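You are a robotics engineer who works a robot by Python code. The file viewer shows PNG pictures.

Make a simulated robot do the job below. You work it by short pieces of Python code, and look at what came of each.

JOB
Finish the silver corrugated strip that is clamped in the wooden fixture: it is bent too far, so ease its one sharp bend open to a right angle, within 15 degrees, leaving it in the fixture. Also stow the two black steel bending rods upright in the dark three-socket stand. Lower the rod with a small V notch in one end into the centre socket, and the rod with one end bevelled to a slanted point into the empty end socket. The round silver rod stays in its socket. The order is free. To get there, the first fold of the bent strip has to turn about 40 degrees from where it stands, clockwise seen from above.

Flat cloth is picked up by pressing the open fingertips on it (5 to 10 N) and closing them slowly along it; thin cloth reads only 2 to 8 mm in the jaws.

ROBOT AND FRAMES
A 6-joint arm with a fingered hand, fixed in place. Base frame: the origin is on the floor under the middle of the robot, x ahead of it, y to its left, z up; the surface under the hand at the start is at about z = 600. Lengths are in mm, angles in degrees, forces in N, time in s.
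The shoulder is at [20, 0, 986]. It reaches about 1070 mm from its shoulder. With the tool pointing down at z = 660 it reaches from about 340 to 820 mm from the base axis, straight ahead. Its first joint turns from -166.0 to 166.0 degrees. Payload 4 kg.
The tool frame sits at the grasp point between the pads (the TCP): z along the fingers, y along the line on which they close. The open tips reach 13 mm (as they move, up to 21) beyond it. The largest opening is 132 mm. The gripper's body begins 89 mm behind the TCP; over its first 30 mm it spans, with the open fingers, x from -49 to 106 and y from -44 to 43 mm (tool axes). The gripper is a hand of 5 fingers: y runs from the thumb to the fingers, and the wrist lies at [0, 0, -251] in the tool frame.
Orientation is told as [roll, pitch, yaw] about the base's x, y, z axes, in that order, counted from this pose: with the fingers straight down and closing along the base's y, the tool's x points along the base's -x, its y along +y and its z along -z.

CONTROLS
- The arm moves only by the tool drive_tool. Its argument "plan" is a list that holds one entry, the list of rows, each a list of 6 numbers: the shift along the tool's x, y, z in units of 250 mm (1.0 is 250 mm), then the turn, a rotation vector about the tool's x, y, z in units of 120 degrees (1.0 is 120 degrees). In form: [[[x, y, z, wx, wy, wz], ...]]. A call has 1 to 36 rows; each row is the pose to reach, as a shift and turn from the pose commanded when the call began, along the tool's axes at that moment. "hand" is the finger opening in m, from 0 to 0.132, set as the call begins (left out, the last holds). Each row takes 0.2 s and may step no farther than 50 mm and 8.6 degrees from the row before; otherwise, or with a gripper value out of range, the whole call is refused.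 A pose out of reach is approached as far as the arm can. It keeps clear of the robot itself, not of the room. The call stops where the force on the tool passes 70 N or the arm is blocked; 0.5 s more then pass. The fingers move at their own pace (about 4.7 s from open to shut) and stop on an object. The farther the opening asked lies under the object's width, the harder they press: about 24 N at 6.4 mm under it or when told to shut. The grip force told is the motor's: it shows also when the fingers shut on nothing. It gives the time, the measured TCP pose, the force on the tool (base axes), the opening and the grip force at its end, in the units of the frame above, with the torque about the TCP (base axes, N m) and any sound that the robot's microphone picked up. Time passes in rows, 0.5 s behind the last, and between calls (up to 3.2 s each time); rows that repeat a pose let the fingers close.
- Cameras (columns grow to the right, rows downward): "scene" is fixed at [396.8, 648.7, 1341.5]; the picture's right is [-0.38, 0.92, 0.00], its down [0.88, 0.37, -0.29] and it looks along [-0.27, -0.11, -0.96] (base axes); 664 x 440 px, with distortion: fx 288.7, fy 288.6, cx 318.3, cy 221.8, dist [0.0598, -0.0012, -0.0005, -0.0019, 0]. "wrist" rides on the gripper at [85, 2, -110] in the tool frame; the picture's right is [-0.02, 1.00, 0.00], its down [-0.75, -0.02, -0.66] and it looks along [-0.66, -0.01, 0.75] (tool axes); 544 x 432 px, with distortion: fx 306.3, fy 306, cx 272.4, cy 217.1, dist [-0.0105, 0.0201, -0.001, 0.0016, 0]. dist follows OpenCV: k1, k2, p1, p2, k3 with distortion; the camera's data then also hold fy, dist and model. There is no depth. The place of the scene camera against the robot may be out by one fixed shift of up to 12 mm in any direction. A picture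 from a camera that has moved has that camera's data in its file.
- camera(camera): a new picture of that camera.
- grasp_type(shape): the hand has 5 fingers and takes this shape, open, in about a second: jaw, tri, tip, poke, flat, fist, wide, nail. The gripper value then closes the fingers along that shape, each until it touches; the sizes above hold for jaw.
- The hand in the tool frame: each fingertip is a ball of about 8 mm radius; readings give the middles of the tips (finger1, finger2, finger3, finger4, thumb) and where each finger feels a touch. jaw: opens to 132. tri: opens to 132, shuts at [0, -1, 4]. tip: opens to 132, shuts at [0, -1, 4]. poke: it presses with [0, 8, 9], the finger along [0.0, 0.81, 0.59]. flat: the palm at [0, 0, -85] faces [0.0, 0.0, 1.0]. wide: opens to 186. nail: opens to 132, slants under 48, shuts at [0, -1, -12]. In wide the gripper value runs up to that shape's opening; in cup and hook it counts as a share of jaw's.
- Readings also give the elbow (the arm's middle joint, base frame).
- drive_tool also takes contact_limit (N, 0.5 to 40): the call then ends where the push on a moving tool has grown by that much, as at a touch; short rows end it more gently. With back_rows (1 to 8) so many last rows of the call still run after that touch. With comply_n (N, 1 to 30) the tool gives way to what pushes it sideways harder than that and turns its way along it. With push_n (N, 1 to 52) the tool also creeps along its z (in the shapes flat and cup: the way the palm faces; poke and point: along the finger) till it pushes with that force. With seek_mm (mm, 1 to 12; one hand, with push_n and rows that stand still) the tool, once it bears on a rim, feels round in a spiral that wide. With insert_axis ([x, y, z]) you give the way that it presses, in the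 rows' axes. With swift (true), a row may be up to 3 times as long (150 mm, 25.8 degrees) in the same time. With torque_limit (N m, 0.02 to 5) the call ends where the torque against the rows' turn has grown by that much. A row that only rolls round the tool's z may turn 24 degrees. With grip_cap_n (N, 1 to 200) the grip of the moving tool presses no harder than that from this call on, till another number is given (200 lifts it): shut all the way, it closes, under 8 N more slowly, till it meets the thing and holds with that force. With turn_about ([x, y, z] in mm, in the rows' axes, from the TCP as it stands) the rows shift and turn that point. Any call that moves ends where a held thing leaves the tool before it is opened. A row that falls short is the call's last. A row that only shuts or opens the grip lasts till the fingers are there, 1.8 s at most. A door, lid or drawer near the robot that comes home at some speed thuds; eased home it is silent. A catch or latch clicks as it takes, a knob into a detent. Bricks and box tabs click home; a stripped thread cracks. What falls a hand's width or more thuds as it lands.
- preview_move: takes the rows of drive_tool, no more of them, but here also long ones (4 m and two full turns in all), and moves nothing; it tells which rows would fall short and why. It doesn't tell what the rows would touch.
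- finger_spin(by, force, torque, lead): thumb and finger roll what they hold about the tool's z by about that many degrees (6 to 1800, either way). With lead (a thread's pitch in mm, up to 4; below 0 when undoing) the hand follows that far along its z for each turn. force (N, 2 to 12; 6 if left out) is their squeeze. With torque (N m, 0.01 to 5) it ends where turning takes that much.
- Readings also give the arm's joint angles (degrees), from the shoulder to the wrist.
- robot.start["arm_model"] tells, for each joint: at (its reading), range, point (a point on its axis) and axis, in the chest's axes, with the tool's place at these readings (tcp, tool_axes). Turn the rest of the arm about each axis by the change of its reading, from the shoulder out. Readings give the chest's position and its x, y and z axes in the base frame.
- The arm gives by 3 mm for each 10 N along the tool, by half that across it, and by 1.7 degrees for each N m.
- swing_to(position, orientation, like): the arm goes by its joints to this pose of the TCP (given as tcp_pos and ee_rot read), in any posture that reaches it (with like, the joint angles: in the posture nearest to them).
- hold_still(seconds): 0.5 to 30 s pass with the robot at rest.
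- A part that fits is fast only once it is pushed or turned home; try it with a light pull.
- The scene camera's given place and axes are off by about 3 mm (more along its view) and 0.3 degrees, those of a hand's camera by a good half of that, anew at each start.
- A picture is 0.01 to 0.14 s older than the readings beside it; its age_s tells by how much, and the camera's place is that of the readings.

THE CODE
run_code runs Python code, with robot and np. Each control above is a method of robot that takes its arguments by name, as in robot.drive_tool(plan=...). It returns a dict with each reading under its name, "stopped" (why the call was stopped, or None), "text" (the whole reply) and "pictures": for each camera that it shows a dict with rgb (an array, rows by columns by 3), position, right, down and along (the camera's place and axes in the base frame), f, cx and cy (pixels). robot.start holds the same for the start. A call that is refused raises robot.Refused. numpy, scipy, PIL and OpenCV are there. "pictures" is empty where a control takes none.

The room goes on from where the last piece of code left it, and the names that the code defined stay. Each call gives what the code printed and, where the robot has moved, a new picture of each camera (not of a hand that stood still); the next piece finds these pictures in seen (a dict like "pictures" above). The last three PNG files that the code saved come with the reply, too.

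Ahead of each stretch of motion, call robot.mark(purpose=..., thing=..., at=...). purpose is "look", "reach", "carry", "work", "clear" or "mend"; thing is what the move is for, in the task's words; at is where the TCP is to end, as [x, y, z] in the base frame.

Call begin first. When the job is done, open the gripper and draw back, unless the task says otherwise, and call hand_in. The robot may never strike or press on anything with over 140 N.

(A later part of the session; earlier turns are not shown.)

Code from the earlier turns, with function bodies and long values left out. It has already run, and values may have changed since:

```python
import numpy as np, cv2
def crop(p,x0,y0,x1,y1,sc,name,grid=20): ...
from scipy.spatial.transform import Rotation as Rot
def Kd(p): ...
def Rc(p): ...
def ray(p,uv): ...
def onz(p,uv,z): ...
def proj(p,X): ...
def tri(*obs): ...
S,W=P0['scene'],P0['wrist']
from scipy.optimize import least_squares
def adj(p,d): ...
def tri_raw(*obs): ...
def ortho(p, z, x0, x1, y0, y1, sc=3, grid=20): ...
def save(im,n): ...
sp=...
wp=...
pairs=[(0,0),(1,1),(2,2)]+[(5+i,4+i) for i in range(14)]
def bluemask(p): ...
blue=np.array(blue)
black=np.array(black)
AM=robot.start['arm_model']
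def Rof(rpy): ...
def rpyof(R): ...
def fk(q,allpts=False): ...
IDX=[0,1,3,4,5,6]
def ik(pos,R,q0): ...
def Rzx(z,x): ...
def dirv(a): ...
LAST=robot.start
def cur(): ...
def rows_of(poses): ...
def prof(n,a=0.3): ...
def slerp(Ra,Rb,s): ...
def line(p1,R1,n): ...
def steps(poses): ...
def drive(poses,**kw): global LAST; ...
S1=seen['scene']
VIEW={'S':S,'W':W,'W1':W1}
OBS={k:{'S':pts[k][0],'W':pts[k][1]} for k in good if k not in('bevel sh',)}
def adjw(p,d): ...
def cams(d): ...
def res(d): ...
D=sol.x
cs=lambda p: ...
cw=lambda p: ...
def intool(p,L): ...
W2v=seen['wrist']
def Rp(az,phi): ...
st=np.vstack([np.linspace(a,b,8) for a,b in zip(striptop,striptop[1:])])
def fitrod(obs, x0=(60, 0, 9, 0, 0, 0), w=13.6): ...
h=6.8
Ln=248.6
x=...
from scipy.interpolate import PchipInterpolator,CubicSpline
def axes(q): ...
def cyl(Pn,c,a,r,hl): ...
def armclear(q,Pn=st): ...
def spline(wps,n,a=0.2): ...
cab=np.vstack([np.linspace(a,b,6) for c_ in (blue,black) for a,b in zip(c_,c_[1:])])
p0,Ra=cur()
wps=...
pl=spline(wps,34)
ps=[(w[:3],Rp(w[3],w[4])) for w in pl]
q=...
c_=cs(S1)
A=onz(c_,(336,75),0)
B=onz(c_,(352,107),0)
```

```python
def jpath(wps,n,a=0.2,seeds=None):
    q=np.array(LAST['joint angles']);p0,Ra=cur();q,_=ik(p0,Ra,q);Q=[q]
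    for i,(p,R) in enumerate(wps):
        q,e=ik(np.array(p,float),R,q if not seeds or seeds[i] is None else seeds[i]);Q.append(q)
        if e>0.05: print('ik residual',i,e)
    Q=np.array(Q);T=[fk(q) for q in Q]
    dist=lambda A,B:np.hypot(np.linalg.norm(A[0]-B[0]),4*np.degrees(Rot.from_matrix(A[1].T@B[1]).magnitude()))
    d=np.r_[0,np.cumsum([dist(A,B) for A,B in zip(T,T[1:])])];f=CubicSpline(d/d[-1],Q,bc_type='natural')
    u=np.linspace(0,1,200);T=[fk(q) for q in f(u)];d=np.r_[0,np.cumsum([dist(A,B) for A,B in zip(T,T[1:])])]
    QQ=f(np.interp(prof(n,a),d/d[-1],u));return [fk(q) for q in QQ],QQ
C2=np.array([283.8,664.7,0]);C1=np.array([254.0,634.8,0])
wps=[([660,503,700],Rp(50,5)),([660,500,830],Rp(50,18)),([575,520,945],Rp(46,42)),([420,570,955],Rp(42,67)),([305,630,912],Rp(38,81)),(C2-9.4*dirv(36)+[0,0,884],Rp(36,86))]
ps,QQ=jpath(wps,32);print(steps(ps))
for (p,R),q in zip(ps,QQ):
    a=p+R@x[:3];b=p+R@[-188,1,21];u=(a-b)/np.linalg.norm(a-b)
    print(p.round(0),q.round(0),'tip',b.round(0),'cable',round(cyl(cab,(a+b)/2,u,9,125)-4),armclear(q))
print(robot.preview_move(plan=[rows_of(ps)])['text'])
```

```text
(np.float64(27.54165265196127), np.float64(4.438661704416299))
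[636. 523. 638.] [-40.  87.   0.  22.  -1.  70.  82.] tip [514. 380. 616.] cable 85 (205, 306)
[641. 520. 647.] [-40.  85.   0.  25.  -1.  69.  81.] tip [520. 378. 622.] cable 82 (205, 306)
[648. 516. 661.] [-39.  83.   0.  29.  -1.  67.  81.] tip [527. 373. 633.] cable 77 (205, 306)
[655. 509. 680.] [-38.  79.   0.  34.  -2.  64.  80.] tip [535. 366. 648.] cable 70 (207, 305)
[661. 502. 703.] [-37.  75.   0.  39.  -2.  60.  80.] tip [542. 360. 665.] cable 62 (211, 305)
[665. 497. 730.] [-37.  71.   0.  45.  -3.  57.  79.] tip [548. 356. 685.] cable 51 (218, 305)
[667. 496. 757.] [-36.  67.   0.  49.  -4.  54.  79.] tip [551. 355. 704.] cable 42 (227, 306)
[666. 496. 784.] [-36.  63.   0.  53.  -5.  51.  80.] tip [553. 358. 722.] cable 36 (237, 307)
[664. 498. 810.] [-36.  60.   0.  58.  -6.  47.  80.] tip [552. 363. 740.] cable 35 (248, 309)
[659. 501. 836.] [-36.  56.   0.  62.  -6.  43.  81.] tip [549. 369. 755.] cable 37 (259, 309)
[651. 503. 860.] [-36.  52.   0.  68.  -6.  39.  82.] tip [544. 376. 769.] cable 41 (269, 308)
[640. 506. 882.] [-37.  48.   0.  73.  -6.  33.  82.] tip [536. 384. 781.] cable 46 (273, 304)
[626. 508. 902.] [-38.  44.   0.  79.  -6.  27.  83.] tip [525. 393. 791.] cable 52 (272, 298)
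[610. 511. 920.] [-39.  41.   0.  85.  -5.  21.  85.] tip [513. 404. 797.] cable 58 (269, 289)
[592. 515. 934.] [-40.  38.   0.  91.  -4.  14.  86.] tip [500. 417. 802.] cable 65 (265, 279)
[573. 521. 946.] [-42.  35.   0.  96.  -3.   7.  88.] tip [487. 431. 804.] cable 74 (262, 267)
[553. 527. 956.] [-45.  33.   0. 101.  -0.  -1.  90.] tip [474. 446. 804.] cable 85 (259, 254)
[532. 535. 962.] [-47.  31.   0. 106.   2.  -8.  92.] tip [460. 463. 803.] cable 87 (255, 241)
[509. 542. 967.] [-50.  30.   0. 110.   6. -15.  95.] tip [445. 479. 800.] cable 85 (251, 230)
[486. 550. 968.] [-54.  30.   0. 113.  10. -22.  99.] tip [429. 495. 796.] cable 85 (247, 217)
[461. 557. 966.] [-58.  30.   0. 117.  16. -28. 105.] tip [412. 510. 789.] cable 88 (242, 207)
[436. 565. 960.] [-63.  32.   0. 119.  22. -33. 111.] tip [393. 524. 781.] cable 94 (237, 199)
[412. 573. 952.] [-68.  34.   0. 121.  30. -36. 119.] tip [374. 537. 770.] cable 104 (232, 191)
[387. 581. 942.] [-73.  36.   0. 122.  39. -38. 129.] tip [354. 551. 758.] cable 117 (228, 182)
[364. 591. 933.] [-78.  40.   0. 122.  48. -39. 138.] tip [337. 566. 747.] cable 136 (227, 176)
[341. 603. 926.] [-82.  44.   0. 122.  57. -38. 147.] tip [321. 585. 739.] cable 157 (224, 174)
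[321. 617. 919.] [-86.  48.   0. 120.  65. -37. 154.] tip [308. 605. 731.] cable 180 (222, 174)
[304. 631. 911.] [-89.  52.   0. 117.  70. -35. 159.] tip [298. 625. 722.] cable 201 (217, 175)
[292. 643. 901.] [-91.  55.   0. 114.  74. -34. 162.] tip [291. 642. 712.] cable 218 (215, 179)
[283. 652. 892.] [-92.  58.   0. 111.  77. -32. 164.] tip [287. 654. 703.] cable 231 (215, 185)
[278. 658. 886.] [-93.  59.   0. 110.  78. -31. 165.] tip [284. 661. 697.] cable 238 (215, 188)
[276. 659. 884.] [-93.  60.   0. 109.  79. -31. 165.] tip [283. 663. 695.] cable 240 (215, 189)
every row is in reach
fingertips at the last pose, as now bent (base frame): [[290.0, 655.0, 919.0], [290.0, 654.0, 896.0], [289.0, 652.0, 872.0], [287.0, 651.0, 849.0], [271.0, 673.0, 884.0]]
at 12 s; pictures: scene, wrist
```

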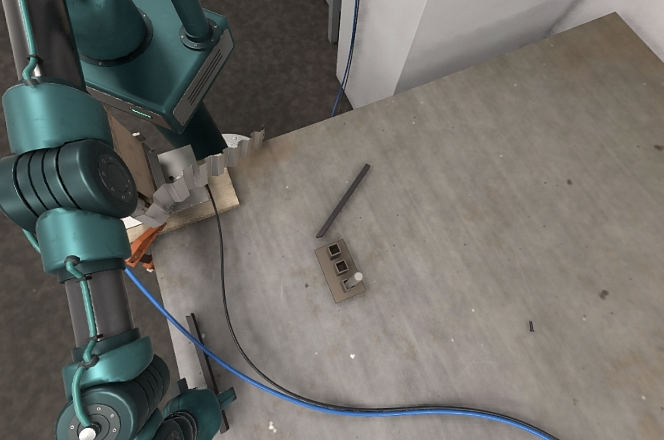

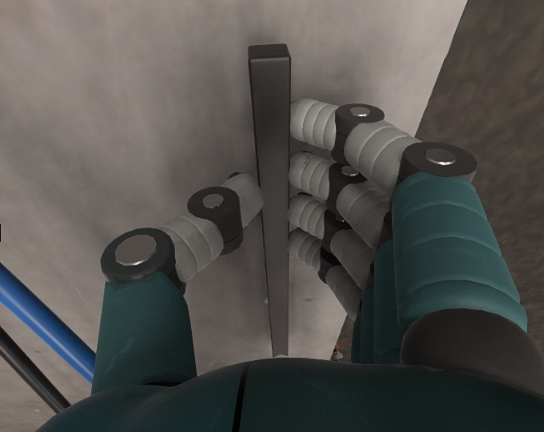

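```python
wps=[([642,522,705],Rp(57,6)),([644,520,830],Rp(58,20)),([572,530,945],Rp(52,43)),([420,572,955],Rp(44,67)),([305,630,912],Rp(38,81)),(C2-9.4*dirv(36)+[0,0,882],Rp(36,86))]
ps,QQ=jpath(wps,32);print(steps(ps));cl=[]
for (p,R),q in zip(ps,QQ):
    a=p+R@x[:3];b=p+R@[-188,1,21];u=(a-b)/np.linalg.norm(a-b);cl.append(round(cyl(cab,(a+b)/2,u,9,125)-4))
print(cl);pv=robot.preview_move(plan=[rows_of(ps)])['text'];print(pv)
if min(cl)>=20 and pv.startswith('every row'):
    robot.mark(purpose='carry',thing='rod with a small V notch',at=[276.0,659.0,800.0])
    r=drive(ps)
```

```text
(np.float64(27.26164881919524), np.float64(4.497859373385087))
[85, 80, 72, 64, 55, 47, 42, 36, 34, 36, 39, 43, 48, 55, 63, 73, 84, 87, 86, 87, 90, 96, 105, 118, 137, 159, 182, 203, 219, 231, 238, 240]
every row is in reach
fingertips at the last pose, as now bent (base frame): [[290.0, 655.0, 917.0], [290.0, 654.0, 894.0], [289.0, 652.0, 870.0], [287.0, 651.0, 847.0], [271.0, 673.0, 882.0]]
time_s: 19.6
tcp_pos: [279.1, 659.6, 880.9]
ee_rot: [0.6, 85.8, -143.1]
force: [-0.4, -0.3, -4.1]
ft_torque: [-0.01, 0.01, -0.01]
opening: 10.7
gripper_force: 24.0
shape: jaw
fingertips: [[34.5, 13.2, 5.4], [12.3, 12.4, 4.2], [-12.2, 12.3, 4.3], [-35.4, 12.5, 4.9], [-0.7, -14.2, 1.6]]
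touch: [[35.1, 6.7, 4.8], [11.8, 7.7, 4.1], [-10.5, 6.1, 3.7], [-34.0, 4.7, 4.1], [0.1, -7.0, 2.9]]
joint angles: [-93.0, 60.0, 0.0, 109.1, 78.2, -31.4, 164.6]
elbow: [-2.3, 414.6, 1176.8]
joints allow a turn about the tool's z of: [0.0, -330.0]
chest position: [-0.3, -0.1, 986.3]
chest axes: [[1.0, 0.0, 0.0], [0.0, 1.0, -0.0001], [0.0, 0.0001, 1.0]]
at 20 s; pictures: scene, wrist
```

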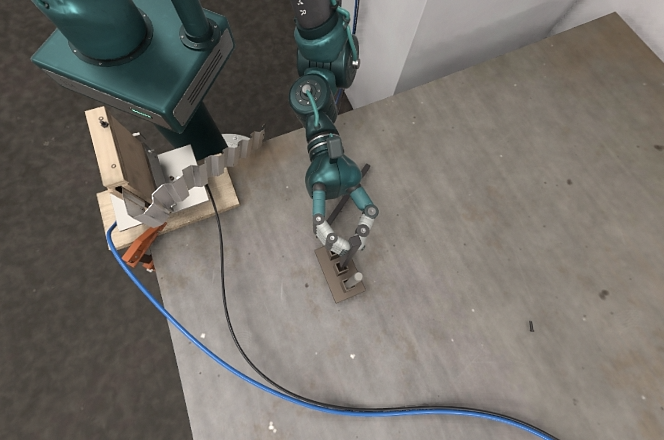

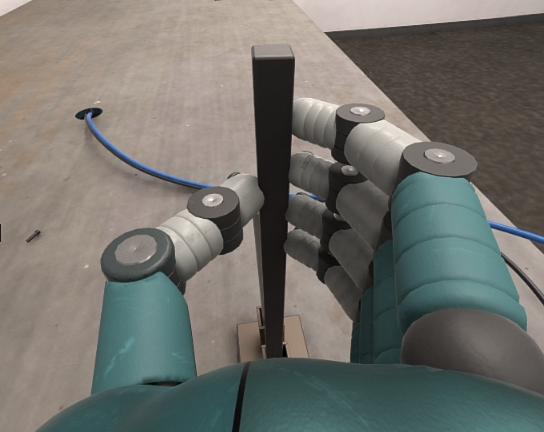

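```python
Wh=seen['wrist'];Sh=seen['scene'];Lh=LAST
crop(Wh,220,30,330,370,4,'a.png',20)
crop(Sh,310,220,380,310,12,'b.png',10)
a1=crop(Wh,235,35,315,75,10,'c.png',10);a2=crop(Wh,235,295,315,365,10,'c.png',10);save(np.vstack([a1,np.clip(a2.astype(int)*1.6,0,255).astype(np.uint8)]),'c.png')
```

```text
at 20 s; pictures: a.png, b.png, c.png
```

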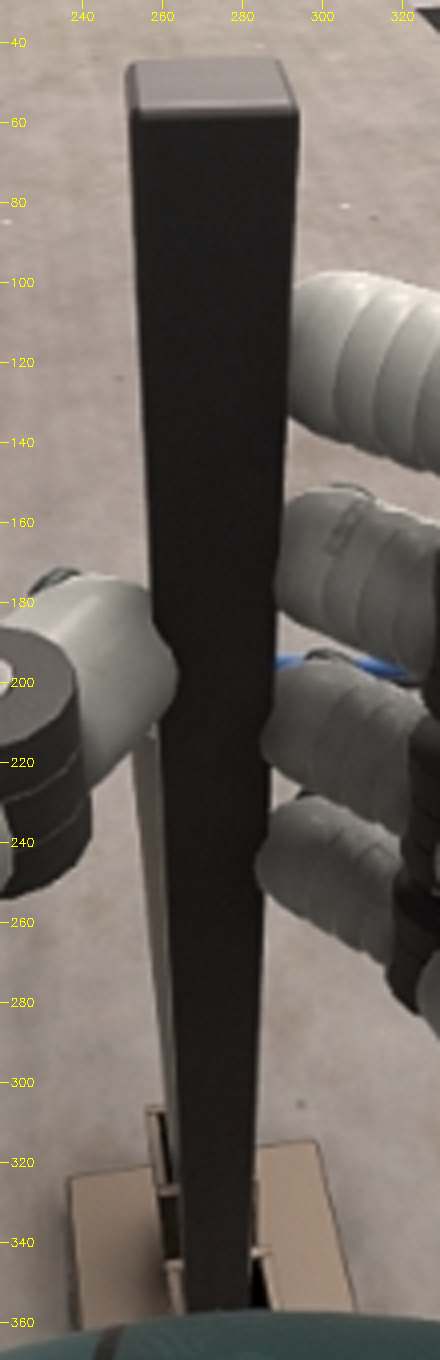

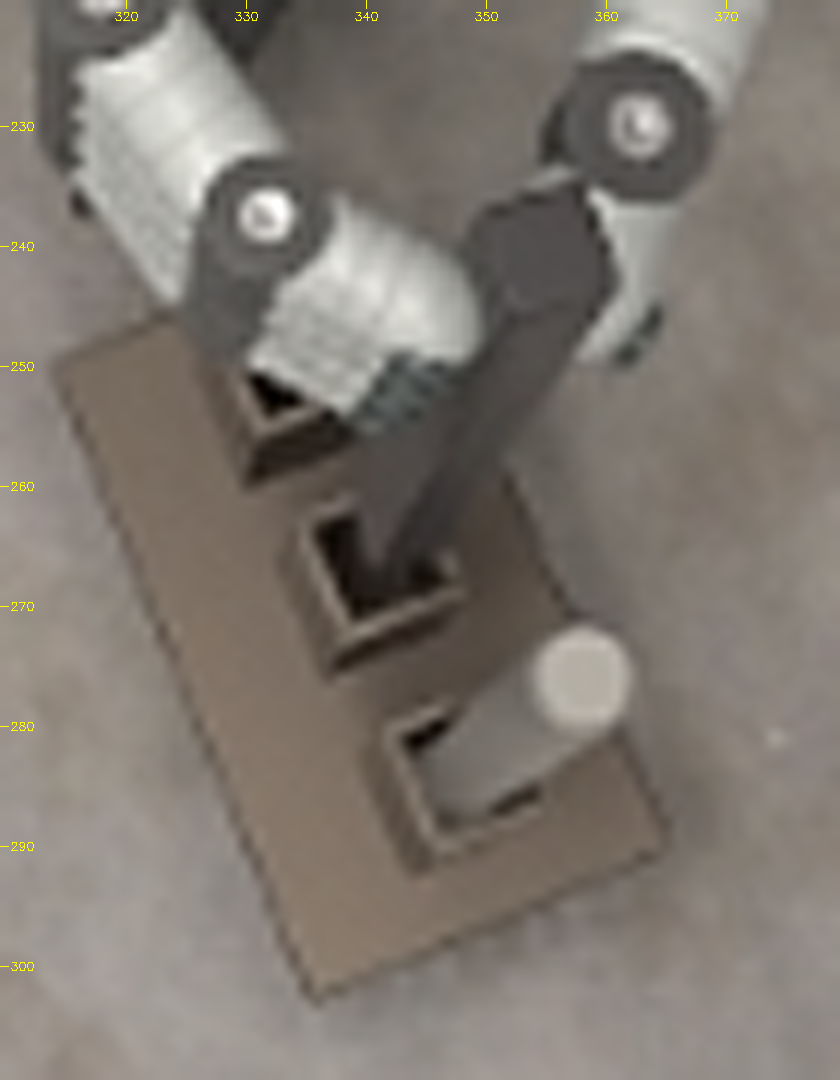

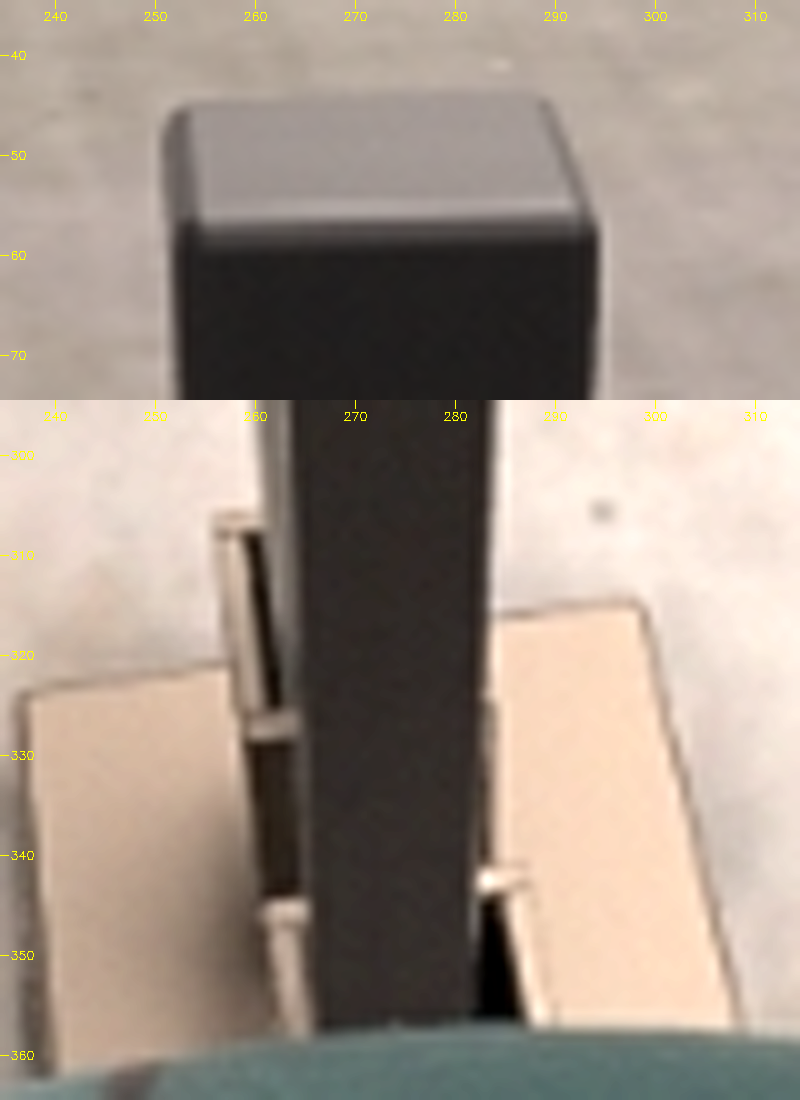

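```python
VIEW['Wh']=Wh;VIEW['W2']=W2v
OBS['plate c3']['Wh']=(236.7,323.8);OBS['plate c4']['Wh']=(298.7,314.5)
OBS['s2 farL']={'Wh':(260.5,344.7),'W':(394,108.5),'S':(348,268.7)}
OBS['s2 farR']={'Wh':(287.3,341.3),'W':(378.3,121.7),'S':(338.3,272.9)}
OBS['notch end']['W2']=(291.5,50.3);OBS['spot3']['W2']=(322,311.3)
sol=least_squares(res,D,loss='soft_l1');D=sol.x;print(D,sol.cost);C=cams(D)
for k,o in OBS.items(): print(k,*tri(*[(C[c],u) for c,u in o.items()]))
def fitrod2(obs,edges,x0,zc0=9,sz=1.0):
    def f(x):
        R=Rot.from_rotvec(np.radians(x[3:6])).as_matrix();r=[]
        for cam,P_,uv,sg in obs: r+=list((proj(cam,R@np.array(P_)+x[:3])[0]-uv)/sg)
        for cam,yz,uv,sg in edges:
            U=proj(cam,[R@np.array([s_,*yz])+x[:3] for s_ in np.linspace(10,-280,40)]);r.append((np.interp(uv[1],U[:,1],U[:,0])-uv[0])/sg)
        zc=x[2]+(R[:,0]*(-x[0]/R[0,0]))[2]
        return np.r_[r,(zc-zc0)/sz]
    s=least_squares(f,np.array(x0,float)+1e-3);return s.x,s.fun
Tw=intool(cw(Wh),Lh);Ts=intool(cs(Sh),Lh)
x,fu=fitrod2([(Tw,(0,-h,-h),(251.8,58.3),.7),(Tw,(0,h,-h),(294.3,57),.7),(Tw,(0,-h,h),(250.7,45),.8),(Tw,(0,h,h),(289.5,43.7),.8),
 (Ts,(0,0,0),(354.5,240.3),.7),(Ts,(-Ln,h,h),(340.3,268.3),.7),(Ts,(-Ln,-h,h),(346,265.7),.7),(Ts,(-Ln,h,-h),(338.5,262.5),.8)],
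 [(Tw,(-h,-h),(266,357),.4),(Tw,(h,-h),(281.5,357),.4),(Tw,(-h,-h),(263.7,300),.4),(Tw,(h,-h),(283.8,300),.4)],x)
print(x,fu)
p0,Ra=cur();Rr=Rot.from_rotvec(np.radians(x[3:])).as_matrix();tipT=Rr@[-Ln,0,0]+x[:3]
print('tip tool',tipT,'tip',p0+Ra@tipT,'top',p0+Ra@x[:3],'az',np.degrees(np.arctan2((Ra@Rr)[1,2],(Ra@Rr)[0,2])))
```

```text
[ -9.01   4.53 -11.45   0.04  -0.08   0.3   -0.97   1.    -0.34   0.05  -0.06   0.1   -0.01] 19.236752748390987
spot1 [348.  603.8 600. ] [0.2, 0.2, 0.3]
spot2 [613.4 461.7 599.6] [0.1, 0.3, 0.2]
spot3 [568.6 408.6 600.3] [0.4, 0.2, 0.4, 0.1]
white [452.4 765.5 597.9] [0.8, 0.8]
whitespot [273.6 754.9 600.2] [0.1, 0.1]
whitespot2 [372.3 284.4 601.1] [0.5, 0.7, 0.3]
plate c1 [261.5 587.9 610.8] [0.4, 0.3, 0.4]
plate c2 [206.7 642.8 611.6] [0.4, 0.4]
plate c3 [304.  741.5 609.9] [0.1, 0.5, 0.6]
plate c4 [358.5 686.1 610.9] [0.3, 0.2, 0.3]
sock1 [252.9 635.3 673.6] [0.3, 0.3]
sock2 [282.5 665.1 674.2] [0.1, 0.1]
bevel tip [229.3 578.8 613.3] [0.6, 0.9, 1.3]
notch a [507.8 380.6 613.7] [0.4, 1.1, 1.4]
notch end [670.7 567.3 612.1] [0.2, 0.2, 0.1]
board corner [226.8 359.5 617.1] [0.2, 0.2]
white plate [263.3 325.2 699.2] [1.0, 1.0]
screw [249.7 224.8 705.8] [0.0, 0.0]
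s2 farL [282.4 682.6 675.2] [1.2, 0.2, 1.0]
s2 farR [300.  665.1 675.2] [0.7, 0.6, 0.2]
[57.49 -0.99  4.07  3.98  3.59  0.87] [ 0.07 -0.27 -0.   -0.29  0.21  0.23  0.03  0.46  0.8   0.64  0.86 -0.28  1.06  0.79  0.56 -0.36  0.67  0.16 -0.66  0.3  -1.36]
tip tool [-190.59   -5.28   19.48] tip [280.47 666.98 689.39] top [285.15 665.33 937.94] az 40.256410171251424
at 20 s; pictures: none, as the robot has not moved
```

```python
C2=np.array([282.6,665.1,0]);C1=np.array([252.9,635.3,0])
p0,Ra=cur();tip0=p0+Ra@tipT
R1=Rot.from_rotvec([0,0,np.radians(-1.0)]).as_matrix()@Ra@Rot.from_rotvec([0,0,np.radians(-0.9)]).as_matrix()
zs=[688,684.5,680]+list(np.arange(675,614,-5))+[612,609.5,607]
ps=[]
for i,z in enumerate(zs):
    s=min(1,(i+1)/2);R=slerp(Ra,R1,s);t=tip0+(C2-tip0)*s;t[2]=z;ps.append((t-R@tipT,R))
print(ps[-1][0],ik(*ps[-1],LAST['joint angles']));pv=robot.preview_move(plan=[rows_of(ps)])['text'];print(pv)
if pv.startswith('every row'):
    robot.mark(purpose='carry',thing='rod with a small V notch',at=[float(v) for v in ps[-2][0]])
    r=drive(ps,contact_limit=3)
```

```text
[279.38 660.19 798.57] (array([-93.13,  70.88,   0.  , 103.37,  81.51, -31.4 , 169.71]), 0.0)
every row is in reach
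fingertips at the last pose, as now bent (base frame): [[291.0, 655.0, 835.0], [290.0, 655.0, 812.0], [288.0, 654.0, 788.0], [287.0, 652.0, 765.0], [272.0, 674.0, 800.0]]
time_s: 24.0
tcp_pos: [278.1, 662.3, 804.1]
ee_rot: [10.2, 85.5, -134.5]
force: [0.7, -0.7, -2.5]
ft_torque: [0.03, 0.01, -0.03]
opening: 10.5
gripper_force: 23.7
shape: jaw
fingertips: [[35.1, 11.7, 5.2], [12.3, 12.4, 4.2], [-12.2, 12.3, 4.3], [-35.4, 12.5, 4.9], [-0.2, -15.8, 3.3]]
touch: [[34.7, 7.1, 5.0], [12.0, 5.9, 3.5], [-11.2, 6.1, 4.4], [-34.2, 6.0, 5.1], [-0.3, -8.0, 2.8]]
joint angles: [-93.3, 70.0, 0.0, 103.5, 80.8, -31.1, 168.8]
elbow: [-9.6, 439.5, 1103.8]
joints allow a turn about the tool's z of: [0.0, -340.0]
chest position: [-0.3, -0.1, 986.3]
chest axes: [[1.0, 0.0, 0.0], [0.0, 1.0, 0.0], [0.0, 0.0, 1.0]]
stopped in row 19: the force on the tool changed by as much as was asked; the commanded pose now lies on the row's line, as far along as the tool got
at 24 s; pictures: scene, wrist
```

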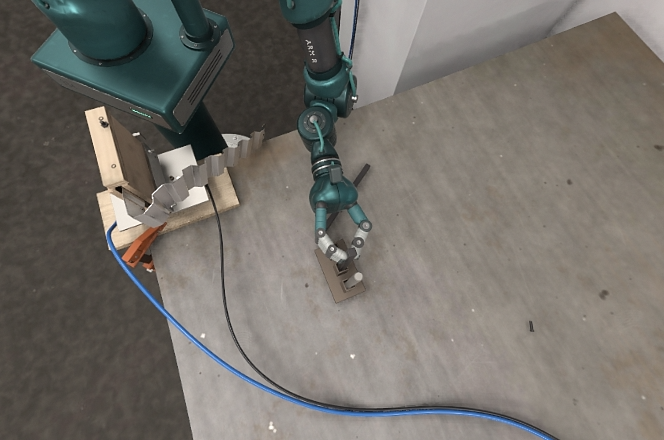

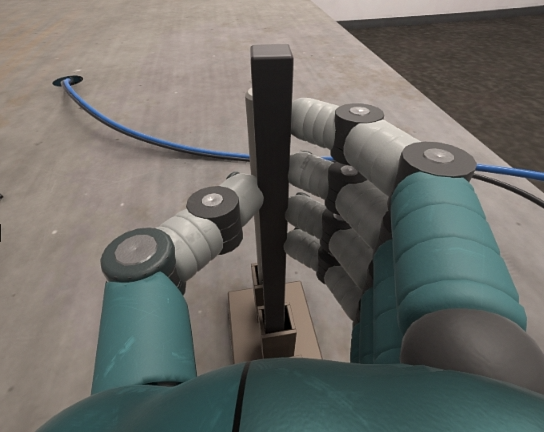

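```python
Wi=seen['wrist'];Si=seen['scene'];Li=LAST
c_=cs(S1)
def onplane(p,uv,P_,n_):
    o,v=ray(p,uv);return o+v*((np.array(P_)-o)@n_)/(v@n_)
for i,j in pairs: print(tri((cs(S),sp[i]),(cw(W),wp[j])))
npl=np.array([0.095,1,0])
for u in [(217,155.5),(222,154),(234,147.5),(238,145.5),(247.5,139.7),(251,137.7),(259.5,131),(264,128),(233,166),(238,163),(246,157.5),(257,149),(262,144)]: print(u,onplane(c_,u,[265,326,0],npl))
B=[onz(c_,u,613.5) for u in [(315.7,236.8),(322,236),(366,163),(370,165.5)]];print(B)
print([onz(cw(W),u,613.5) for u in [(313,53),(323.3,44.5),(324,0),(334.5,0)]])
for az in (48,50,52,54):
    for z,ph in ((860,88),(840,88),(785,88),(765,88),(745,89)):
        q,e=ik(C1+[0,0,z]-9*dirv(az),Rp(az,ph),[-65,65,0,115,-50,-100,40]);print(az,z,q.round(0),e,armclear(q),fk(q,True)[2][4:6].round(0).tolist())
crop(S1,305,155,380,245,11,'a.png',10)
```

```text
(array([330.8, 260.4, 852.5]), [1.7, 1.7])
(array([344.8, 265.4, 847.7]), [0.7, 0.7])
(array([369.4, 293.5, 849.8]), [0.5, 0.5])
(array([335.7, 317.9, 847.9]), [0.4, 0.4])
(array([321.6, 308.9, 848.3]), [0.4, 0.4])
(array([298. , 310.6, 841.9]), [0.3, 0.3])
(array([288.4, 321.3, 838.9]), [1.3, 1.3])
(array([264. , 326.1, 830.2]), [0.4, 0.4])
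(array([254.5, 315.2, 824.2]), [0.1, 0.1])
(array([234.6, 317.3, 811.4]), [0.7, 0.7])
(array([229.3, 329.9, 808.2]), [0.2, 0.2])
(array([214.6, 326.7, 790. ]), [0.9, 0.9])
(array([204.4, 320.7, 789.9]), [0.5, 0.5])
(array([188.8, 321.7, 778.4]), [0.9, 0.9])
(array([183.7, 334.4, 776.1]), [0.7, 0.7])
(array([168. , 330.2, 754. ]), [1.0, 1.0])
(array([159.4, 327.6, 758.9]), [0.0, 0.0])
(217, 155.5) [183.63 333.73 776.41]
(222, 154) [171.71 334.86 764.38]
(234, 147.5) [136.9  338.17 740.01]
(238, 145.5) [124.69 339.33 730.87]
(247.5, 139.7) [ 92.56 342.38 710.52]
(251, 137.7) [ 80.2  343.56 702.2 ]
(259.5, 131) [ 46.46 346.76 686.12]
(264, 128) [ 28.23 348.49 675.5 ]
(233, 166) [163.89 335.61 696.31]
(238, 163) [147.66 337.15 684.59]
(246, 157.5) [119.19 339.85 666.74]
(257, 149) [ 75.48 344.   642.96]
(262, 144) [ 52.89 346.15 635.08]
[array([229.72, 579.28, 613.5 ]), array([221.52, 593.27, 613.5 ]), array([-16.14, 624.95, 613.5 ]), array([-13.25, 637.68, 613.5 ])]
[array([228.96, 579.67, 613.5 ]), array([219.11, 592.59, 613.5 ]), array([171.08, 589.02, 613.5 ]), array([171.41, 601.8 , 613.5 ])]
48 860 [ -72.   63.    0.  122.  -83. -114.    9.] 0.0 (78, 103) [[158.0, 416.0, 879.0], [79.0, 442.0, 869.0]]
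48 840 [ -72.   65.    0.  121.  -80. -114.   11.] 0.0 (65, 92) [[158.0, 417.0, 863.0], [79.0, 442.0, 849.0]]
48 785 [ -72.   72.    0.  117.  -75. -115.   17.] 0.0 (30, 63) [[157.0, 420.0, 815.0], [79.0, 442.0, 794.0]]
48 765 [ -72.   74.    0.  116.  -74. -115.   19.] 0.0 (19, 56) [[157.0, 421.0, 797.0], [79.0, 442.0, 774.0]]
48 745 [ -72.   76.    0.  114.  -70. -115.   22.] 1.9 (9, 46) [[158.0, 421.0, 778.0], [81.0, 441.0, 750.0]]
50 860 [ -71.   63.    0.  123.  -80. -111.   11.] 0.0 (75, 94) [[164.0, 410.0, 883.0], [86.0, 436.0, 869.0]]
50 840 [ -71.   65.    0.  122.  -77. -111.   14.] 0.0 (65, 84) [[164.0, 411.0, 867.0], [86.0, 436.0, 849.0]]
50 785 [ -71.   71.    0.  118.  -72. -112.   20.] 0.0 (30, 54) [[162.0, 414.0, 820.0], [86.0, 436.0, 794.0]]
50 765 [ -71.   73.    0.  117.  -70. -112.   22.] 0.0 (18, 47) [[162.0, 415.0, 802.0], [86.0, 436.0, 774.0]]
50 745 [ -71.   76.    0.  115.  -67. -113.   25.] 0.0 (7, 38) [[161.0, 417.0, 782.0], [86.0, 436.0, 749.0]]
52 860 [ -70.   62.    0.  124.  -77. -108.   14.] 0.0 (73, 86) [[170.0, 404.0, 888.0], [93.0, 430.0, 869.0]]
52 840 [ -70.   64.    0.  123.  -74. -108.   18.] 0.0 (64, 75) [[170.0, 405.0, 872.0], [93.0, 430.0, 849.0]]
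52 785 [ -70.   70.    0.  119.  -68. -110.   24.] 0.0 (31, 47) [[168.0, 409.0, 825.0], [93.0, 430.0, 794.0]]
52 765 [ -70.   73.    0.  118.  -66. -110.   26.] 0.0 (18, 38) [[167.0, 410.0, 807.0], [93.0, 430.0, 774.0]]
52 745 [ -71.   75.    0.  116.  -63. -111.   29.] 0.0 (7, 30) [[165.0, 412.0, 787.0], [93.0, 430.0, 749.0]]
54 860 [ -69.   61.    0.  125.  -73. -105.   18.] 0.0 (72, 78) [[176.0, 398.0, 893.0], [100.0, 425.0, 869.0]]
54 840 [ -69.   63.    0.  124.  -70. -106.   21.] 0.0 (63, 67) [[175.0, 400.0, 877.0], [100.0, 425.0, 849.0]]
54 785 [ -69.   70.    0.  120.  -63. -107.   28.] 0.0 (32, 39) [[172.0, 404.0, 831.0], [100.0, 425.0, 794.0]]
54 765 [ -69.   72.    0.  119.  -61. -108.   30.] 0.0 (19, 30) [[172.0, 406.0, 813.0], [100.0, 425.0, 774.0]]
54 745 [ -70.   74.    0.  117.  -58. -109.   34.] 0.0 (6, 22) [[170.0, 408.0, 793.0], [100.0, 425.0, 749.0]]
at 24 s; pictures: a.png
```

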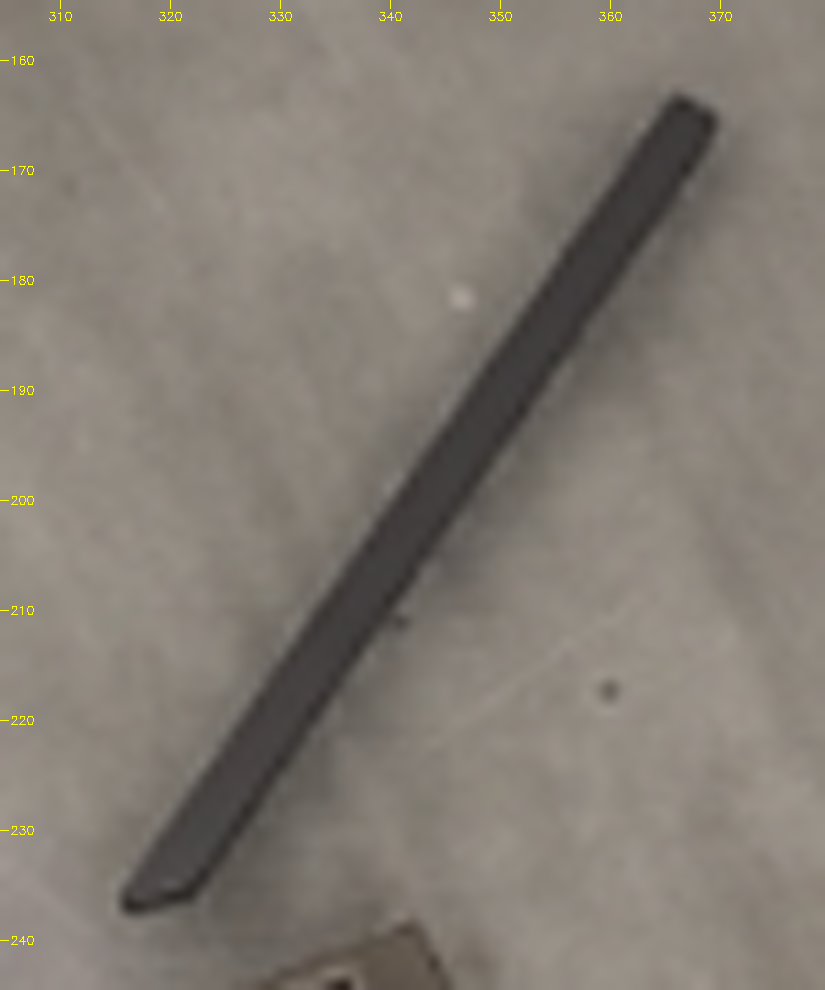

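```python
Bt=np.array([230.9,586.0,0]);db=dirv(169.55);Rb=Rzx([0,0,-1],db);gb=Bt+db*168
p0,Ra=cur()
wps=[(p0-Ra[:,2]*45+[0,0,2],Ra@Rot.from_rotvec([0,np.radians(-2),0]).as_matrix())]
qa,_=ik(*wps[0],LAST['joint angles']);qe,_=ik(gb+[0,0,680],Rb,[-85,60,0,90,0,30,6])
Rm=fk((qa+qe)/2)[1]
wps+=[([125,612,775],Rm),(gb+[0,0,680],Rb)]
ps,QQ=jpath(wps,24,seeds=[None,(qa+qe)/2,qe]);print(steps(ps))
for (p,R),q in zip(ps,QQ): print(p.round(0),q.round(0),armclear(q),(Ra.T@(p-p0)).round(0))
print(robot.preview_move(plan=[rows_of(ps)])['text'])
```

```text
ik residual 0 3.92
(np.float64(28.837533850381288), np.float64(9.338715395400854))
[273. 659. 805.] [-94.  70.   0. 104.  81. -31. 169.] (176, 158) [ 0. -1. -6.]
[258. 650. 807.] [-96.  69.   0. 107.  81. -29. 171.] (183, 157) [  1.  -2. -24.]
[236. 634. 812.] [-98.  67.   0. 111.  81. -26. 172.] (196, 160) [  4.  -1. -51.]
[216. 614. 817.] [-101.   64.    0.  114.   78.  -20.  169.] (218, 174) [  7.   4. -79.]
[203. 599. 817.] [-103.   61.    0.  115.   74.  -14.  160.] (241, 197) [  5.   9. -99.]
[193. 591. 812.] [-104.   58.    0.  115.   70.   -8.  150.] (260, 221) [  -1.   10. -111.]
[184. 588. 805.] [-104.   57.    0.  113.   65.   -3.  139.] (276, 244) [  -9.    6. -120.]
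[173. 589. 797.] [-104.   55.    0.  111.   60.    2.  128.] (290, 265) [ -17.   -1. -127.]
[161. 593. 790.] [-104.   54.    0.  109.   56.    6.  118.] (302, 284) [ -25.  -12. -134.]
[149. 599. 784.] [-103.   52.    0.  107.   52.    9.  108.] (313, 297) [ -31.  -23. -140.]
[136. 606. 779.] [-102.   51.    0.  105.   48.   13.   98.] (322, 307) [ -36.  -36. -146.]
[124. 613. 775.] [-102.   51.    0.  103.   44.   16.   89.] (329, 315) [ -41.  -49. -152.]
[112. 619. 771.] [-101.   50.    0.  101.   40.   18.   80.] (334, 322) [ -45.  -61. -157.]
[101. 625. 767.] [-100.   50.    0.  100.   36.   21.   72.] (338, 327) [ -49.  -72. -163.]
[ 91. 630. 762.] [-99.  49.   0.  98.  32.  23.  63.] (339, 330) [ -54.  -82. -167.]
[ 83. 633. 756.] [-97.  50.   0.  97.  27.  25.  55.] (338, 332) [ -60.  -90. -172.]
[ 76. 635. 749.] [-96.  50.   0.  96.  23.  27.  47.] (335, 330) [ -68.  -95. -175.]
[ 72. 636. 739.] [-94.  50.   0.  95.  19.  29.  39.] (328, 326) [ -78.  -99. -178.]
[ 69. 634. 727.] [-92.  51.   0.  94.  15.  30.  31.] (318, 319) [ -90.  -99. -181.]
[ 67. 631. 714.] [-91.  52.   0.  94.  10.  31.  23.] (306, 309) [-103.  -98. -183.]
[ 66. 626. 700.] [-89.  53.   0.  93.   6.  31.  16.] (293, 299) [-117.  -94. -185.]
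[ 66. 621. 689.] [-87.  54.   0.  93.   3.  32.  11.] (281, 289) [-128.  -91. -188.]
[ 66. 618. 682.] [-86.  55.   0.  93.   1.  32.   7.] (273, 283) [-136.  -88. -189.]
[ 66. 616. 680.] [-86.  55.   0.  93.  -0.  32.   6.] (271, 281) [-138.  -87. -190.]
would fall short: row 1, 2, 3, 4, 5, 6, 7, 8, 9, 10, 11, 12, 13, 14, 15, 16, 17, 18, 19, 20, 21 (row 1: the arm would meet the robot's body; short by 3.0 mm and 0.0 degrees; another posture of the arm reaches the last pose)
fingertips at the last pose, as now bent (base frame): [[34.0, 635.0, 674.0], [56.0, 630.0, 674.0], [80.0, 626.0, 674.0], [103.0, 622.0, 674.0], [63.0, 602.0, 676.0]]
at 24 s; pictures: scene, wrist
```

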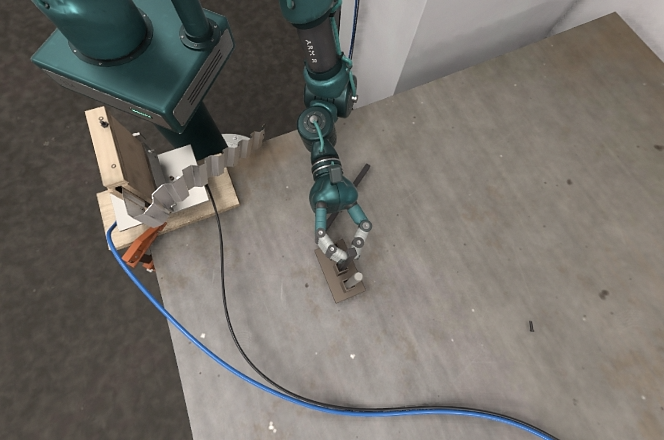

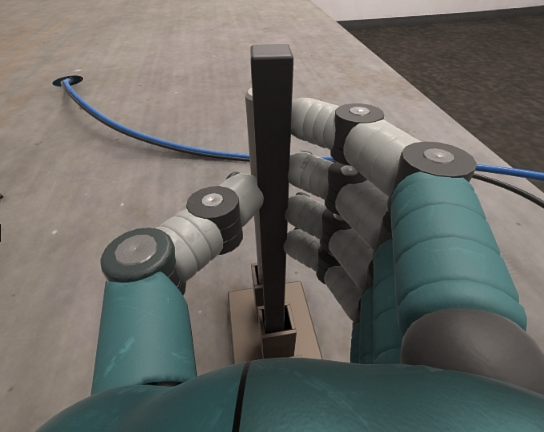

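```python
def ikpos(pos,qref,w):
    def f(xx):
        q=np.zeros(7);q[IDX]=xx;return np.r_[(fk(q)[0]-pos)*5,(xx-np.array(qref,float)[IDX])*w]
    s=least_squares(f,np.array(qref,float)[IDX]);q=np.zeros(7);q[IDX]=s.x;return q
p0,Ra=cur()
w1=(p0-dirv(41)*38+[0,0,3],Rp(48,72));qa,e=ik(*w1,LAST['joint angles']);print(qa,e)
qm=ikpos(np.array([160,610,765.]),(qa+qe)/2,np.array([10,.1,.1,1,1,1]));print(qm)
wps=[w1,fk(qm),(gb+[0,0,680],Rb)]
ps,QQ=jpath(wps,26,seeds=[None,qm,qe]);print(steps(ps))
rodpts=np.array([[283.5,665.5,z] for z in range(680,861,5)],float)
tips=np.array([[35,33,5],[12,33,5],[-12,33,5],[-35,33,5],[0,-35,3]],float)
for (p,R),q in zip(ps,QQ): print(p.round(0),q.round(0),armclear(q),round(min(np.linalg.norm(rodpts-(p+R@t),axis=1).min() for t in tips)-17))
print(robot.preview_move(plan=[rows_of(ps)])['text'])
```

```text
[-90.59  57.71   0.   119.95  62.34 -43.4  158.52] 0.0
[-88.35  43.75   0.   115.41  21.56  -6.07  82.35]
(np.float64(20.210894074857826), np.float64(7.53720757163344))
[277. 662. 804.] [-93.  69.   0. 104.  80. -32. 168.] (174, 157) 15
[274. 660. 804.] [-93.  67.   0. 107.  77. -34. 167.] (174, 151) 13
[267. 655. 804.] [-92.  64.   0. 112.  72. -38. 165.] (177, 143) 13
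[256. 645. 806.] [-91.  60.   0. 117.  66. -42. 161.] (184, 138) 17
[243. 629. 808.] [-90.  55.   0. 122.  58. -44. 155.] (194, 139) 28
[233. 614. 808.] [-89.  51.   0. 125.  50. -42. 144.] (210, 153) 40
[224. 606. 803.] [-89.  48.   0. 126.  43. -38. 133.] (223, 169) 45
[215. 603. 796.] [-89.  46.   0. 125.  38. -32. 123.] (232, 183) 47
[205. 603. 788.] [-89.  45.   0. 123.  33. -26. 113.] (240, 191) 49
[194. 604. 781.] [-89.  45.   0. 121.  30. -21. 105.] (247, 200) 53
[183. 606. 775.] [-88.  44.   0. 119.  27. -15.  96.] (254, 210) 61
[171. 608. 769.] [-88.  44.   0. 117.  24. -10.  89.] (260, 219) 71
[158. 610. 764.] [-88.  44.   0. 115.  21.  -5.  81.] (266, 229) 84
[146. 612. 760.] [-88.  44.   0. 113.  19.  -1.  74.] (271, 238) 98
[134. 614. 756.] [-88.  44.   0. 111.  16.   3.  67.] (275, 246) 109
[122. 615. 751.] [-88.  44.   0. 109.  14.   8.  60.] (278, 254) 118
[112. 616. 746.] [-88.  45.   0. 107.  12.  11.  53.] (281, 261) 123
[102. 617. 741.] [-88.  46.   0. 105.  10.  15.  47.] (283, 267) 128
[ 93. 618. 734.] [-87.  47.   0. 103.   8.  18.  40.] (283, 272) 133
[ 86. 618. 726.] [-87.  48.   0. 101.   6.  21.  33.] (283, 276) 139
[ 79. 618. 717.] [-87.  50.   0.  99.   5.  24.  27.] (281, 278) 144
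[ 74. 618. 706.] [-87.  51.   0.  97.   3.  27.  20.] (278, 280) 150
[ 70. 618. 696.] [-86.  53.   0.  96.   2.  29.  14.] (275, 281) 154
[ 68. 617. 687.] [-86.  54.   0.  94.   1.  30.  10.] (273, 281) 158
[ 66. 617. 682.] [-86.  55.   0.  93.   0.  31.   7.] (271, 281) 161
[ 66. 616. 680.] [-86.  55.   0.  93.  -0.  32.   6.] (271, 281) 162
every row is in reach
fingertips at the last pose, as now bent (base frame): [[34.0, 635.0, 674.0], [56.0, 630.0, 674.0], [80.0, 626.0, 674.0], [103.0, 622.0, 674.0], [63.0, 602.0, 676.0]]
at 24 s; pictures: scene, wrist
```

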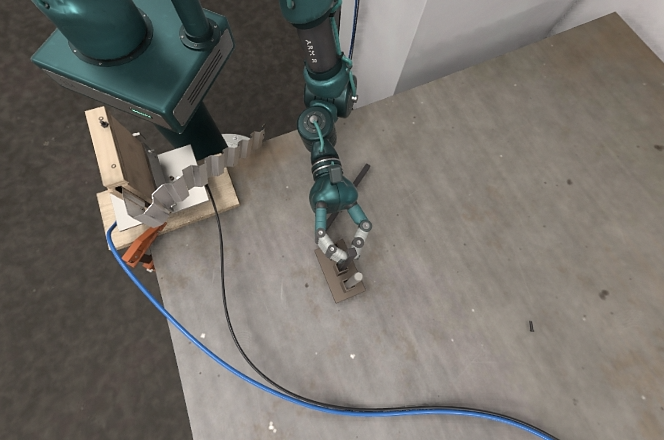

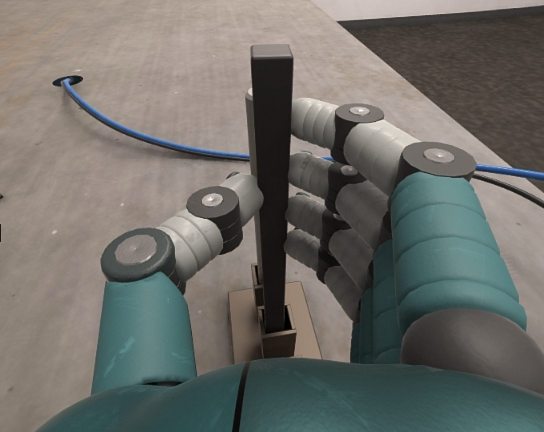

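```python
robot.mark(purpose='clear',thing='rod with a small V notch',at=[float(v) for v in cur()[0]])
r=drive([cur()],hand=0.052)
```

```text
time_s: 25.8
tcp_pos: [278.2, 662.3, 804.1]
ee_rot: [9.9, 85.4, -134.8]
force: [0.0, -0.1, 0.1]
mean force: [-0.09, -0.04, -0.55]
ft_torque: [0.04, -0.02, 0.0]
opening: 51.4
gripper_force: 0.0
shape: jaw
fingertips: [[34.6, 33.7, 4.9], [10.8, 34.0, 5.2], [-12.0, 33.8, 5.2], [-34.9, 34.4, 4.2], [-0.3, -34.6, 2.9]]
joint angles: [-93.3, 70.0, 0.0, 103.5, 80.8, -31.1, 168.9]
elbow: [-9.6, 439.5, 1103.8]
joints allow a turn about the tool's z of: [0.0, -340.0]
chest position: [-0.3, -0.1, 986.3]
chest axes: [[1.0, 0.0, 0.0], [0.0, 1.0, 0.0], [0.0, 0.0, 1.0]]
at 26 s; pictures: scene, wrist
```

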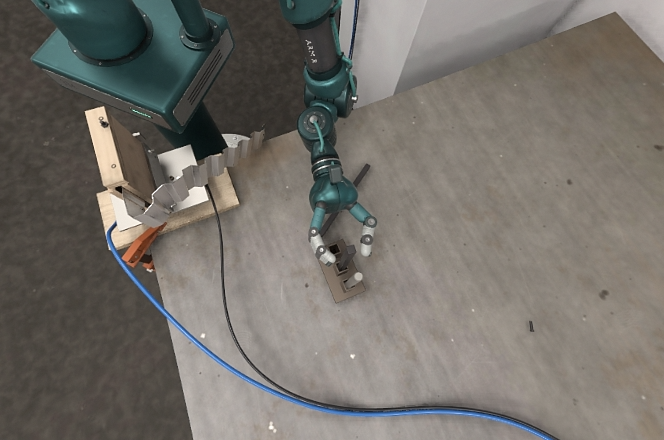

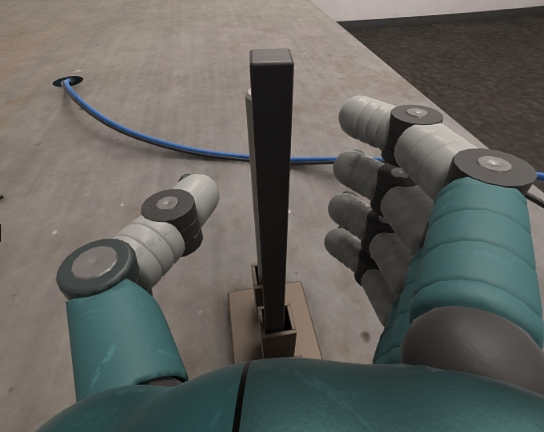

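```python
ps,QQ=jpath(wps,26,seeds=[None,qm,qe]);pv=robot.preview_move(plan=[rows_of(ps)])['text'];print(pv,steps(ps))
if pv.startswith('every row'):
    robot.mark(purpose='reach',thing='rod with one end bevelled',at=[float(gb[0]),float(gb[1]),615.0])
    r=drive(ps)
```

```text
every row is in reach
fingertips at the last pose, as now bent (base frame): [[38.0, 656.0, 674.0], [61.0, 652.0, 674.0], [84.0, 648.0, 674.0], [107.0, 643.0, 674.0], [59.0, 581.0, 676.0]] (np.float64(20.23528656778388), np.float64(7.5353052543012184))
time_s: 31.6
tcp_pos: [66.8, 617.2, 677.6]
ee_rot: [0.0, -0.5, -11.0]
force: [-0.1, 0.1, -0.2]
ft_torque: [-0.01, 0.0, 0.01]
opening: 52.0
gripper_force: 0.1
shape: jaw
fingertips: [[34.6, 33.7, 4.9], [10.8, 34.0, 5.2], [-12.0, 33.8, 5.2], [-34.9, 34.4, 4.2], [0.3, -36.2, 2.7]]
joint angles: [-86.0, 55.2, 0.0, 93.0, 0.6, 31.7, 6.5]
elbow: [45.1, 401.2, 1211.0]
joints allow a turn about the tool's z of: [160.0, -170.0]
chest position: [-0.3, -0.1, 986.3]
chest axes: [[1.0, 0.0, 0.0], [0.0, 1.0, 0.0], [0.0, 0.0, 1.0]]
at 32 s; pictures: scene, wrist
```

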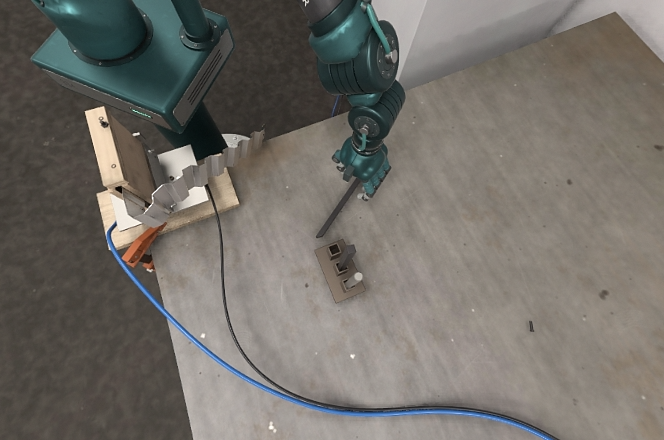

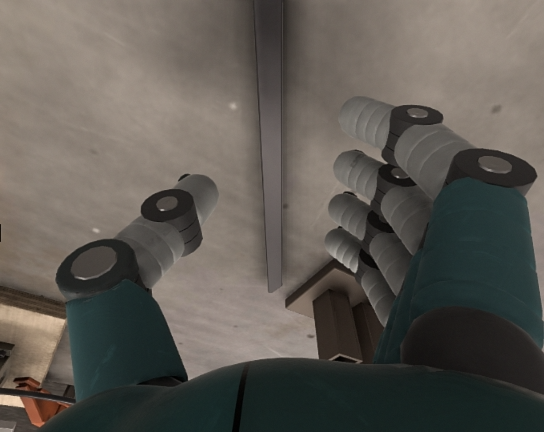

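```python
W3=seen['wrist'];L3=LAST
gg=W3['rgb'].astype(float).mean(2);M=[]
for y,a,b in ((10,254,282),(80,258,282),(160,262,282),(230,265,282),(275,267,282)):
    pr=gg[y-2:y+3].mean(0);a=a-3+pr[a-3:a+4].argmin();b=b-3+pr[b-3:b+4].argmin()
    A=onz(cw(W3),(a,y),613.5);B=onz(cw(W3),(b,y),613.5);M.append((A+B)/2);print(y,a,b,M[-1],np.linalg.norm(A-B))
M=np.array(M);k=np.polyfit(M[:,0],M[:,1],1);ang=180+np.degrees(np.arctan(k[0]));print(ang,onz(cw(W3),(269,293),613.5),np.polyval(k,gb[0]),gb)
if abs(ang-169.55)<1.5 and abs(np.polyval(k,gb[0])-gb[1])<4:
    db=dirv(ang);Rb=Rzx([0,0,-1],db);gb=np.array([gb[0],np.polyval(k,gb[0]),0])+Rb[:,1]*0.6
    robot.mark(purpose='reach',thing='rod with one end bevelled',at=[float(gb[0]),float(gb[1]),615.0])
    r=drive(line(gb+[0,0,619.5],Rb,5),hand=0.028)
    p0,_=cur()
    r=drive([(gb+[0,0,z],Rb) for z in (617,615.3,614,613,612)],contact_limit=3)
```

```text
10 253 283 [  4.59 627.17 613.5 ] 14.18586844895906
80 257 281 [ 35.54 620.82 613.5 ] 13.00697944634954
160 261 281 [ 84.43 611.32 613.5 ] 12.993373953515386
230 265 281 [146.57 599.4  613.5 ] 12.590882389702436
275 267 281 [202.59 588.36 613.5 ] 12.757800922138687
168.95573006880892 [229.2  577.76 613.5 ] 615.0848701268997 [ 65.69 616.47   0.  ]
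time_s: 33.2
tcp_pos: [65.4, 614.7, 620.3]
ee_rot: [0.2, 0.2, -10.9]
force: [0.6, 0.2, -0.3]
ft_torque: [0.0, -0.04, -0.01]
opening: 27.4
gripper_force: 0.1
shape: jaw
fingertips: [[35.2, 21.9, 4.8], [12.0, 21.7, 4.6], [-12.0, 21.6, 5.4], [-35.2, 22.2, 6.0], [0.6, -21.1, 3.3]]
joint angles: [-85.7, 61.0, 0.0, 91.9, -0.2, 26.9, 6.7]
elbow: [53.8, 415.9, 1169.8]
joints allow a turn about the tool's z of: [160.0, -170.0]
chest position: [-0.3, -0.1, 986.3]
chest axes: [[1.0, 0.0, 0.0], [0.0, 1.0, 0.0], [0.0, 0.0, 1.0]]
time_s: 34.8
tcp_pos: [65.3, 616.2, 614.8]
ee_rot: [-0.2, -0.1, -10.9]
force: [0.3, 0.2, 0.9]
ft_torque: [0.02, 0.01, -0.04]
opening: 28.3
gripper_force: 0.3
shape: jaw
fingertips: [[35.2, 21.9, 4.8], [12.0, 21.7, 4.6], [-12.0, 21.6, 5.4], [-35.2, 21.8, 4.6], [0.5, -23.5, 3.7]]
touch: [-, -, [-10.4, 21.3, 15.0], -, -]
joint angles: [-85.8, 61.8, 0.0, 91.0, 0.1, 27.5, 6.6]
elbow: [52.0, 419.6, 1167.0]
joints allow a turn about the tool's z of: [160.0, -170.0]
chest position: [-0.3, -0.1, 986.3]
chest axes: [[1.0, 0.0, 0.0], [0.0, 1.0, 0.0], [0.0, 0.0, 1.0]]
stopped in row 5: the force on the tool changed by as much as was asked; the commanded pose now lies on the row's line, as far along as the tool got
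at 35 s; pictures: scene, wrist
```

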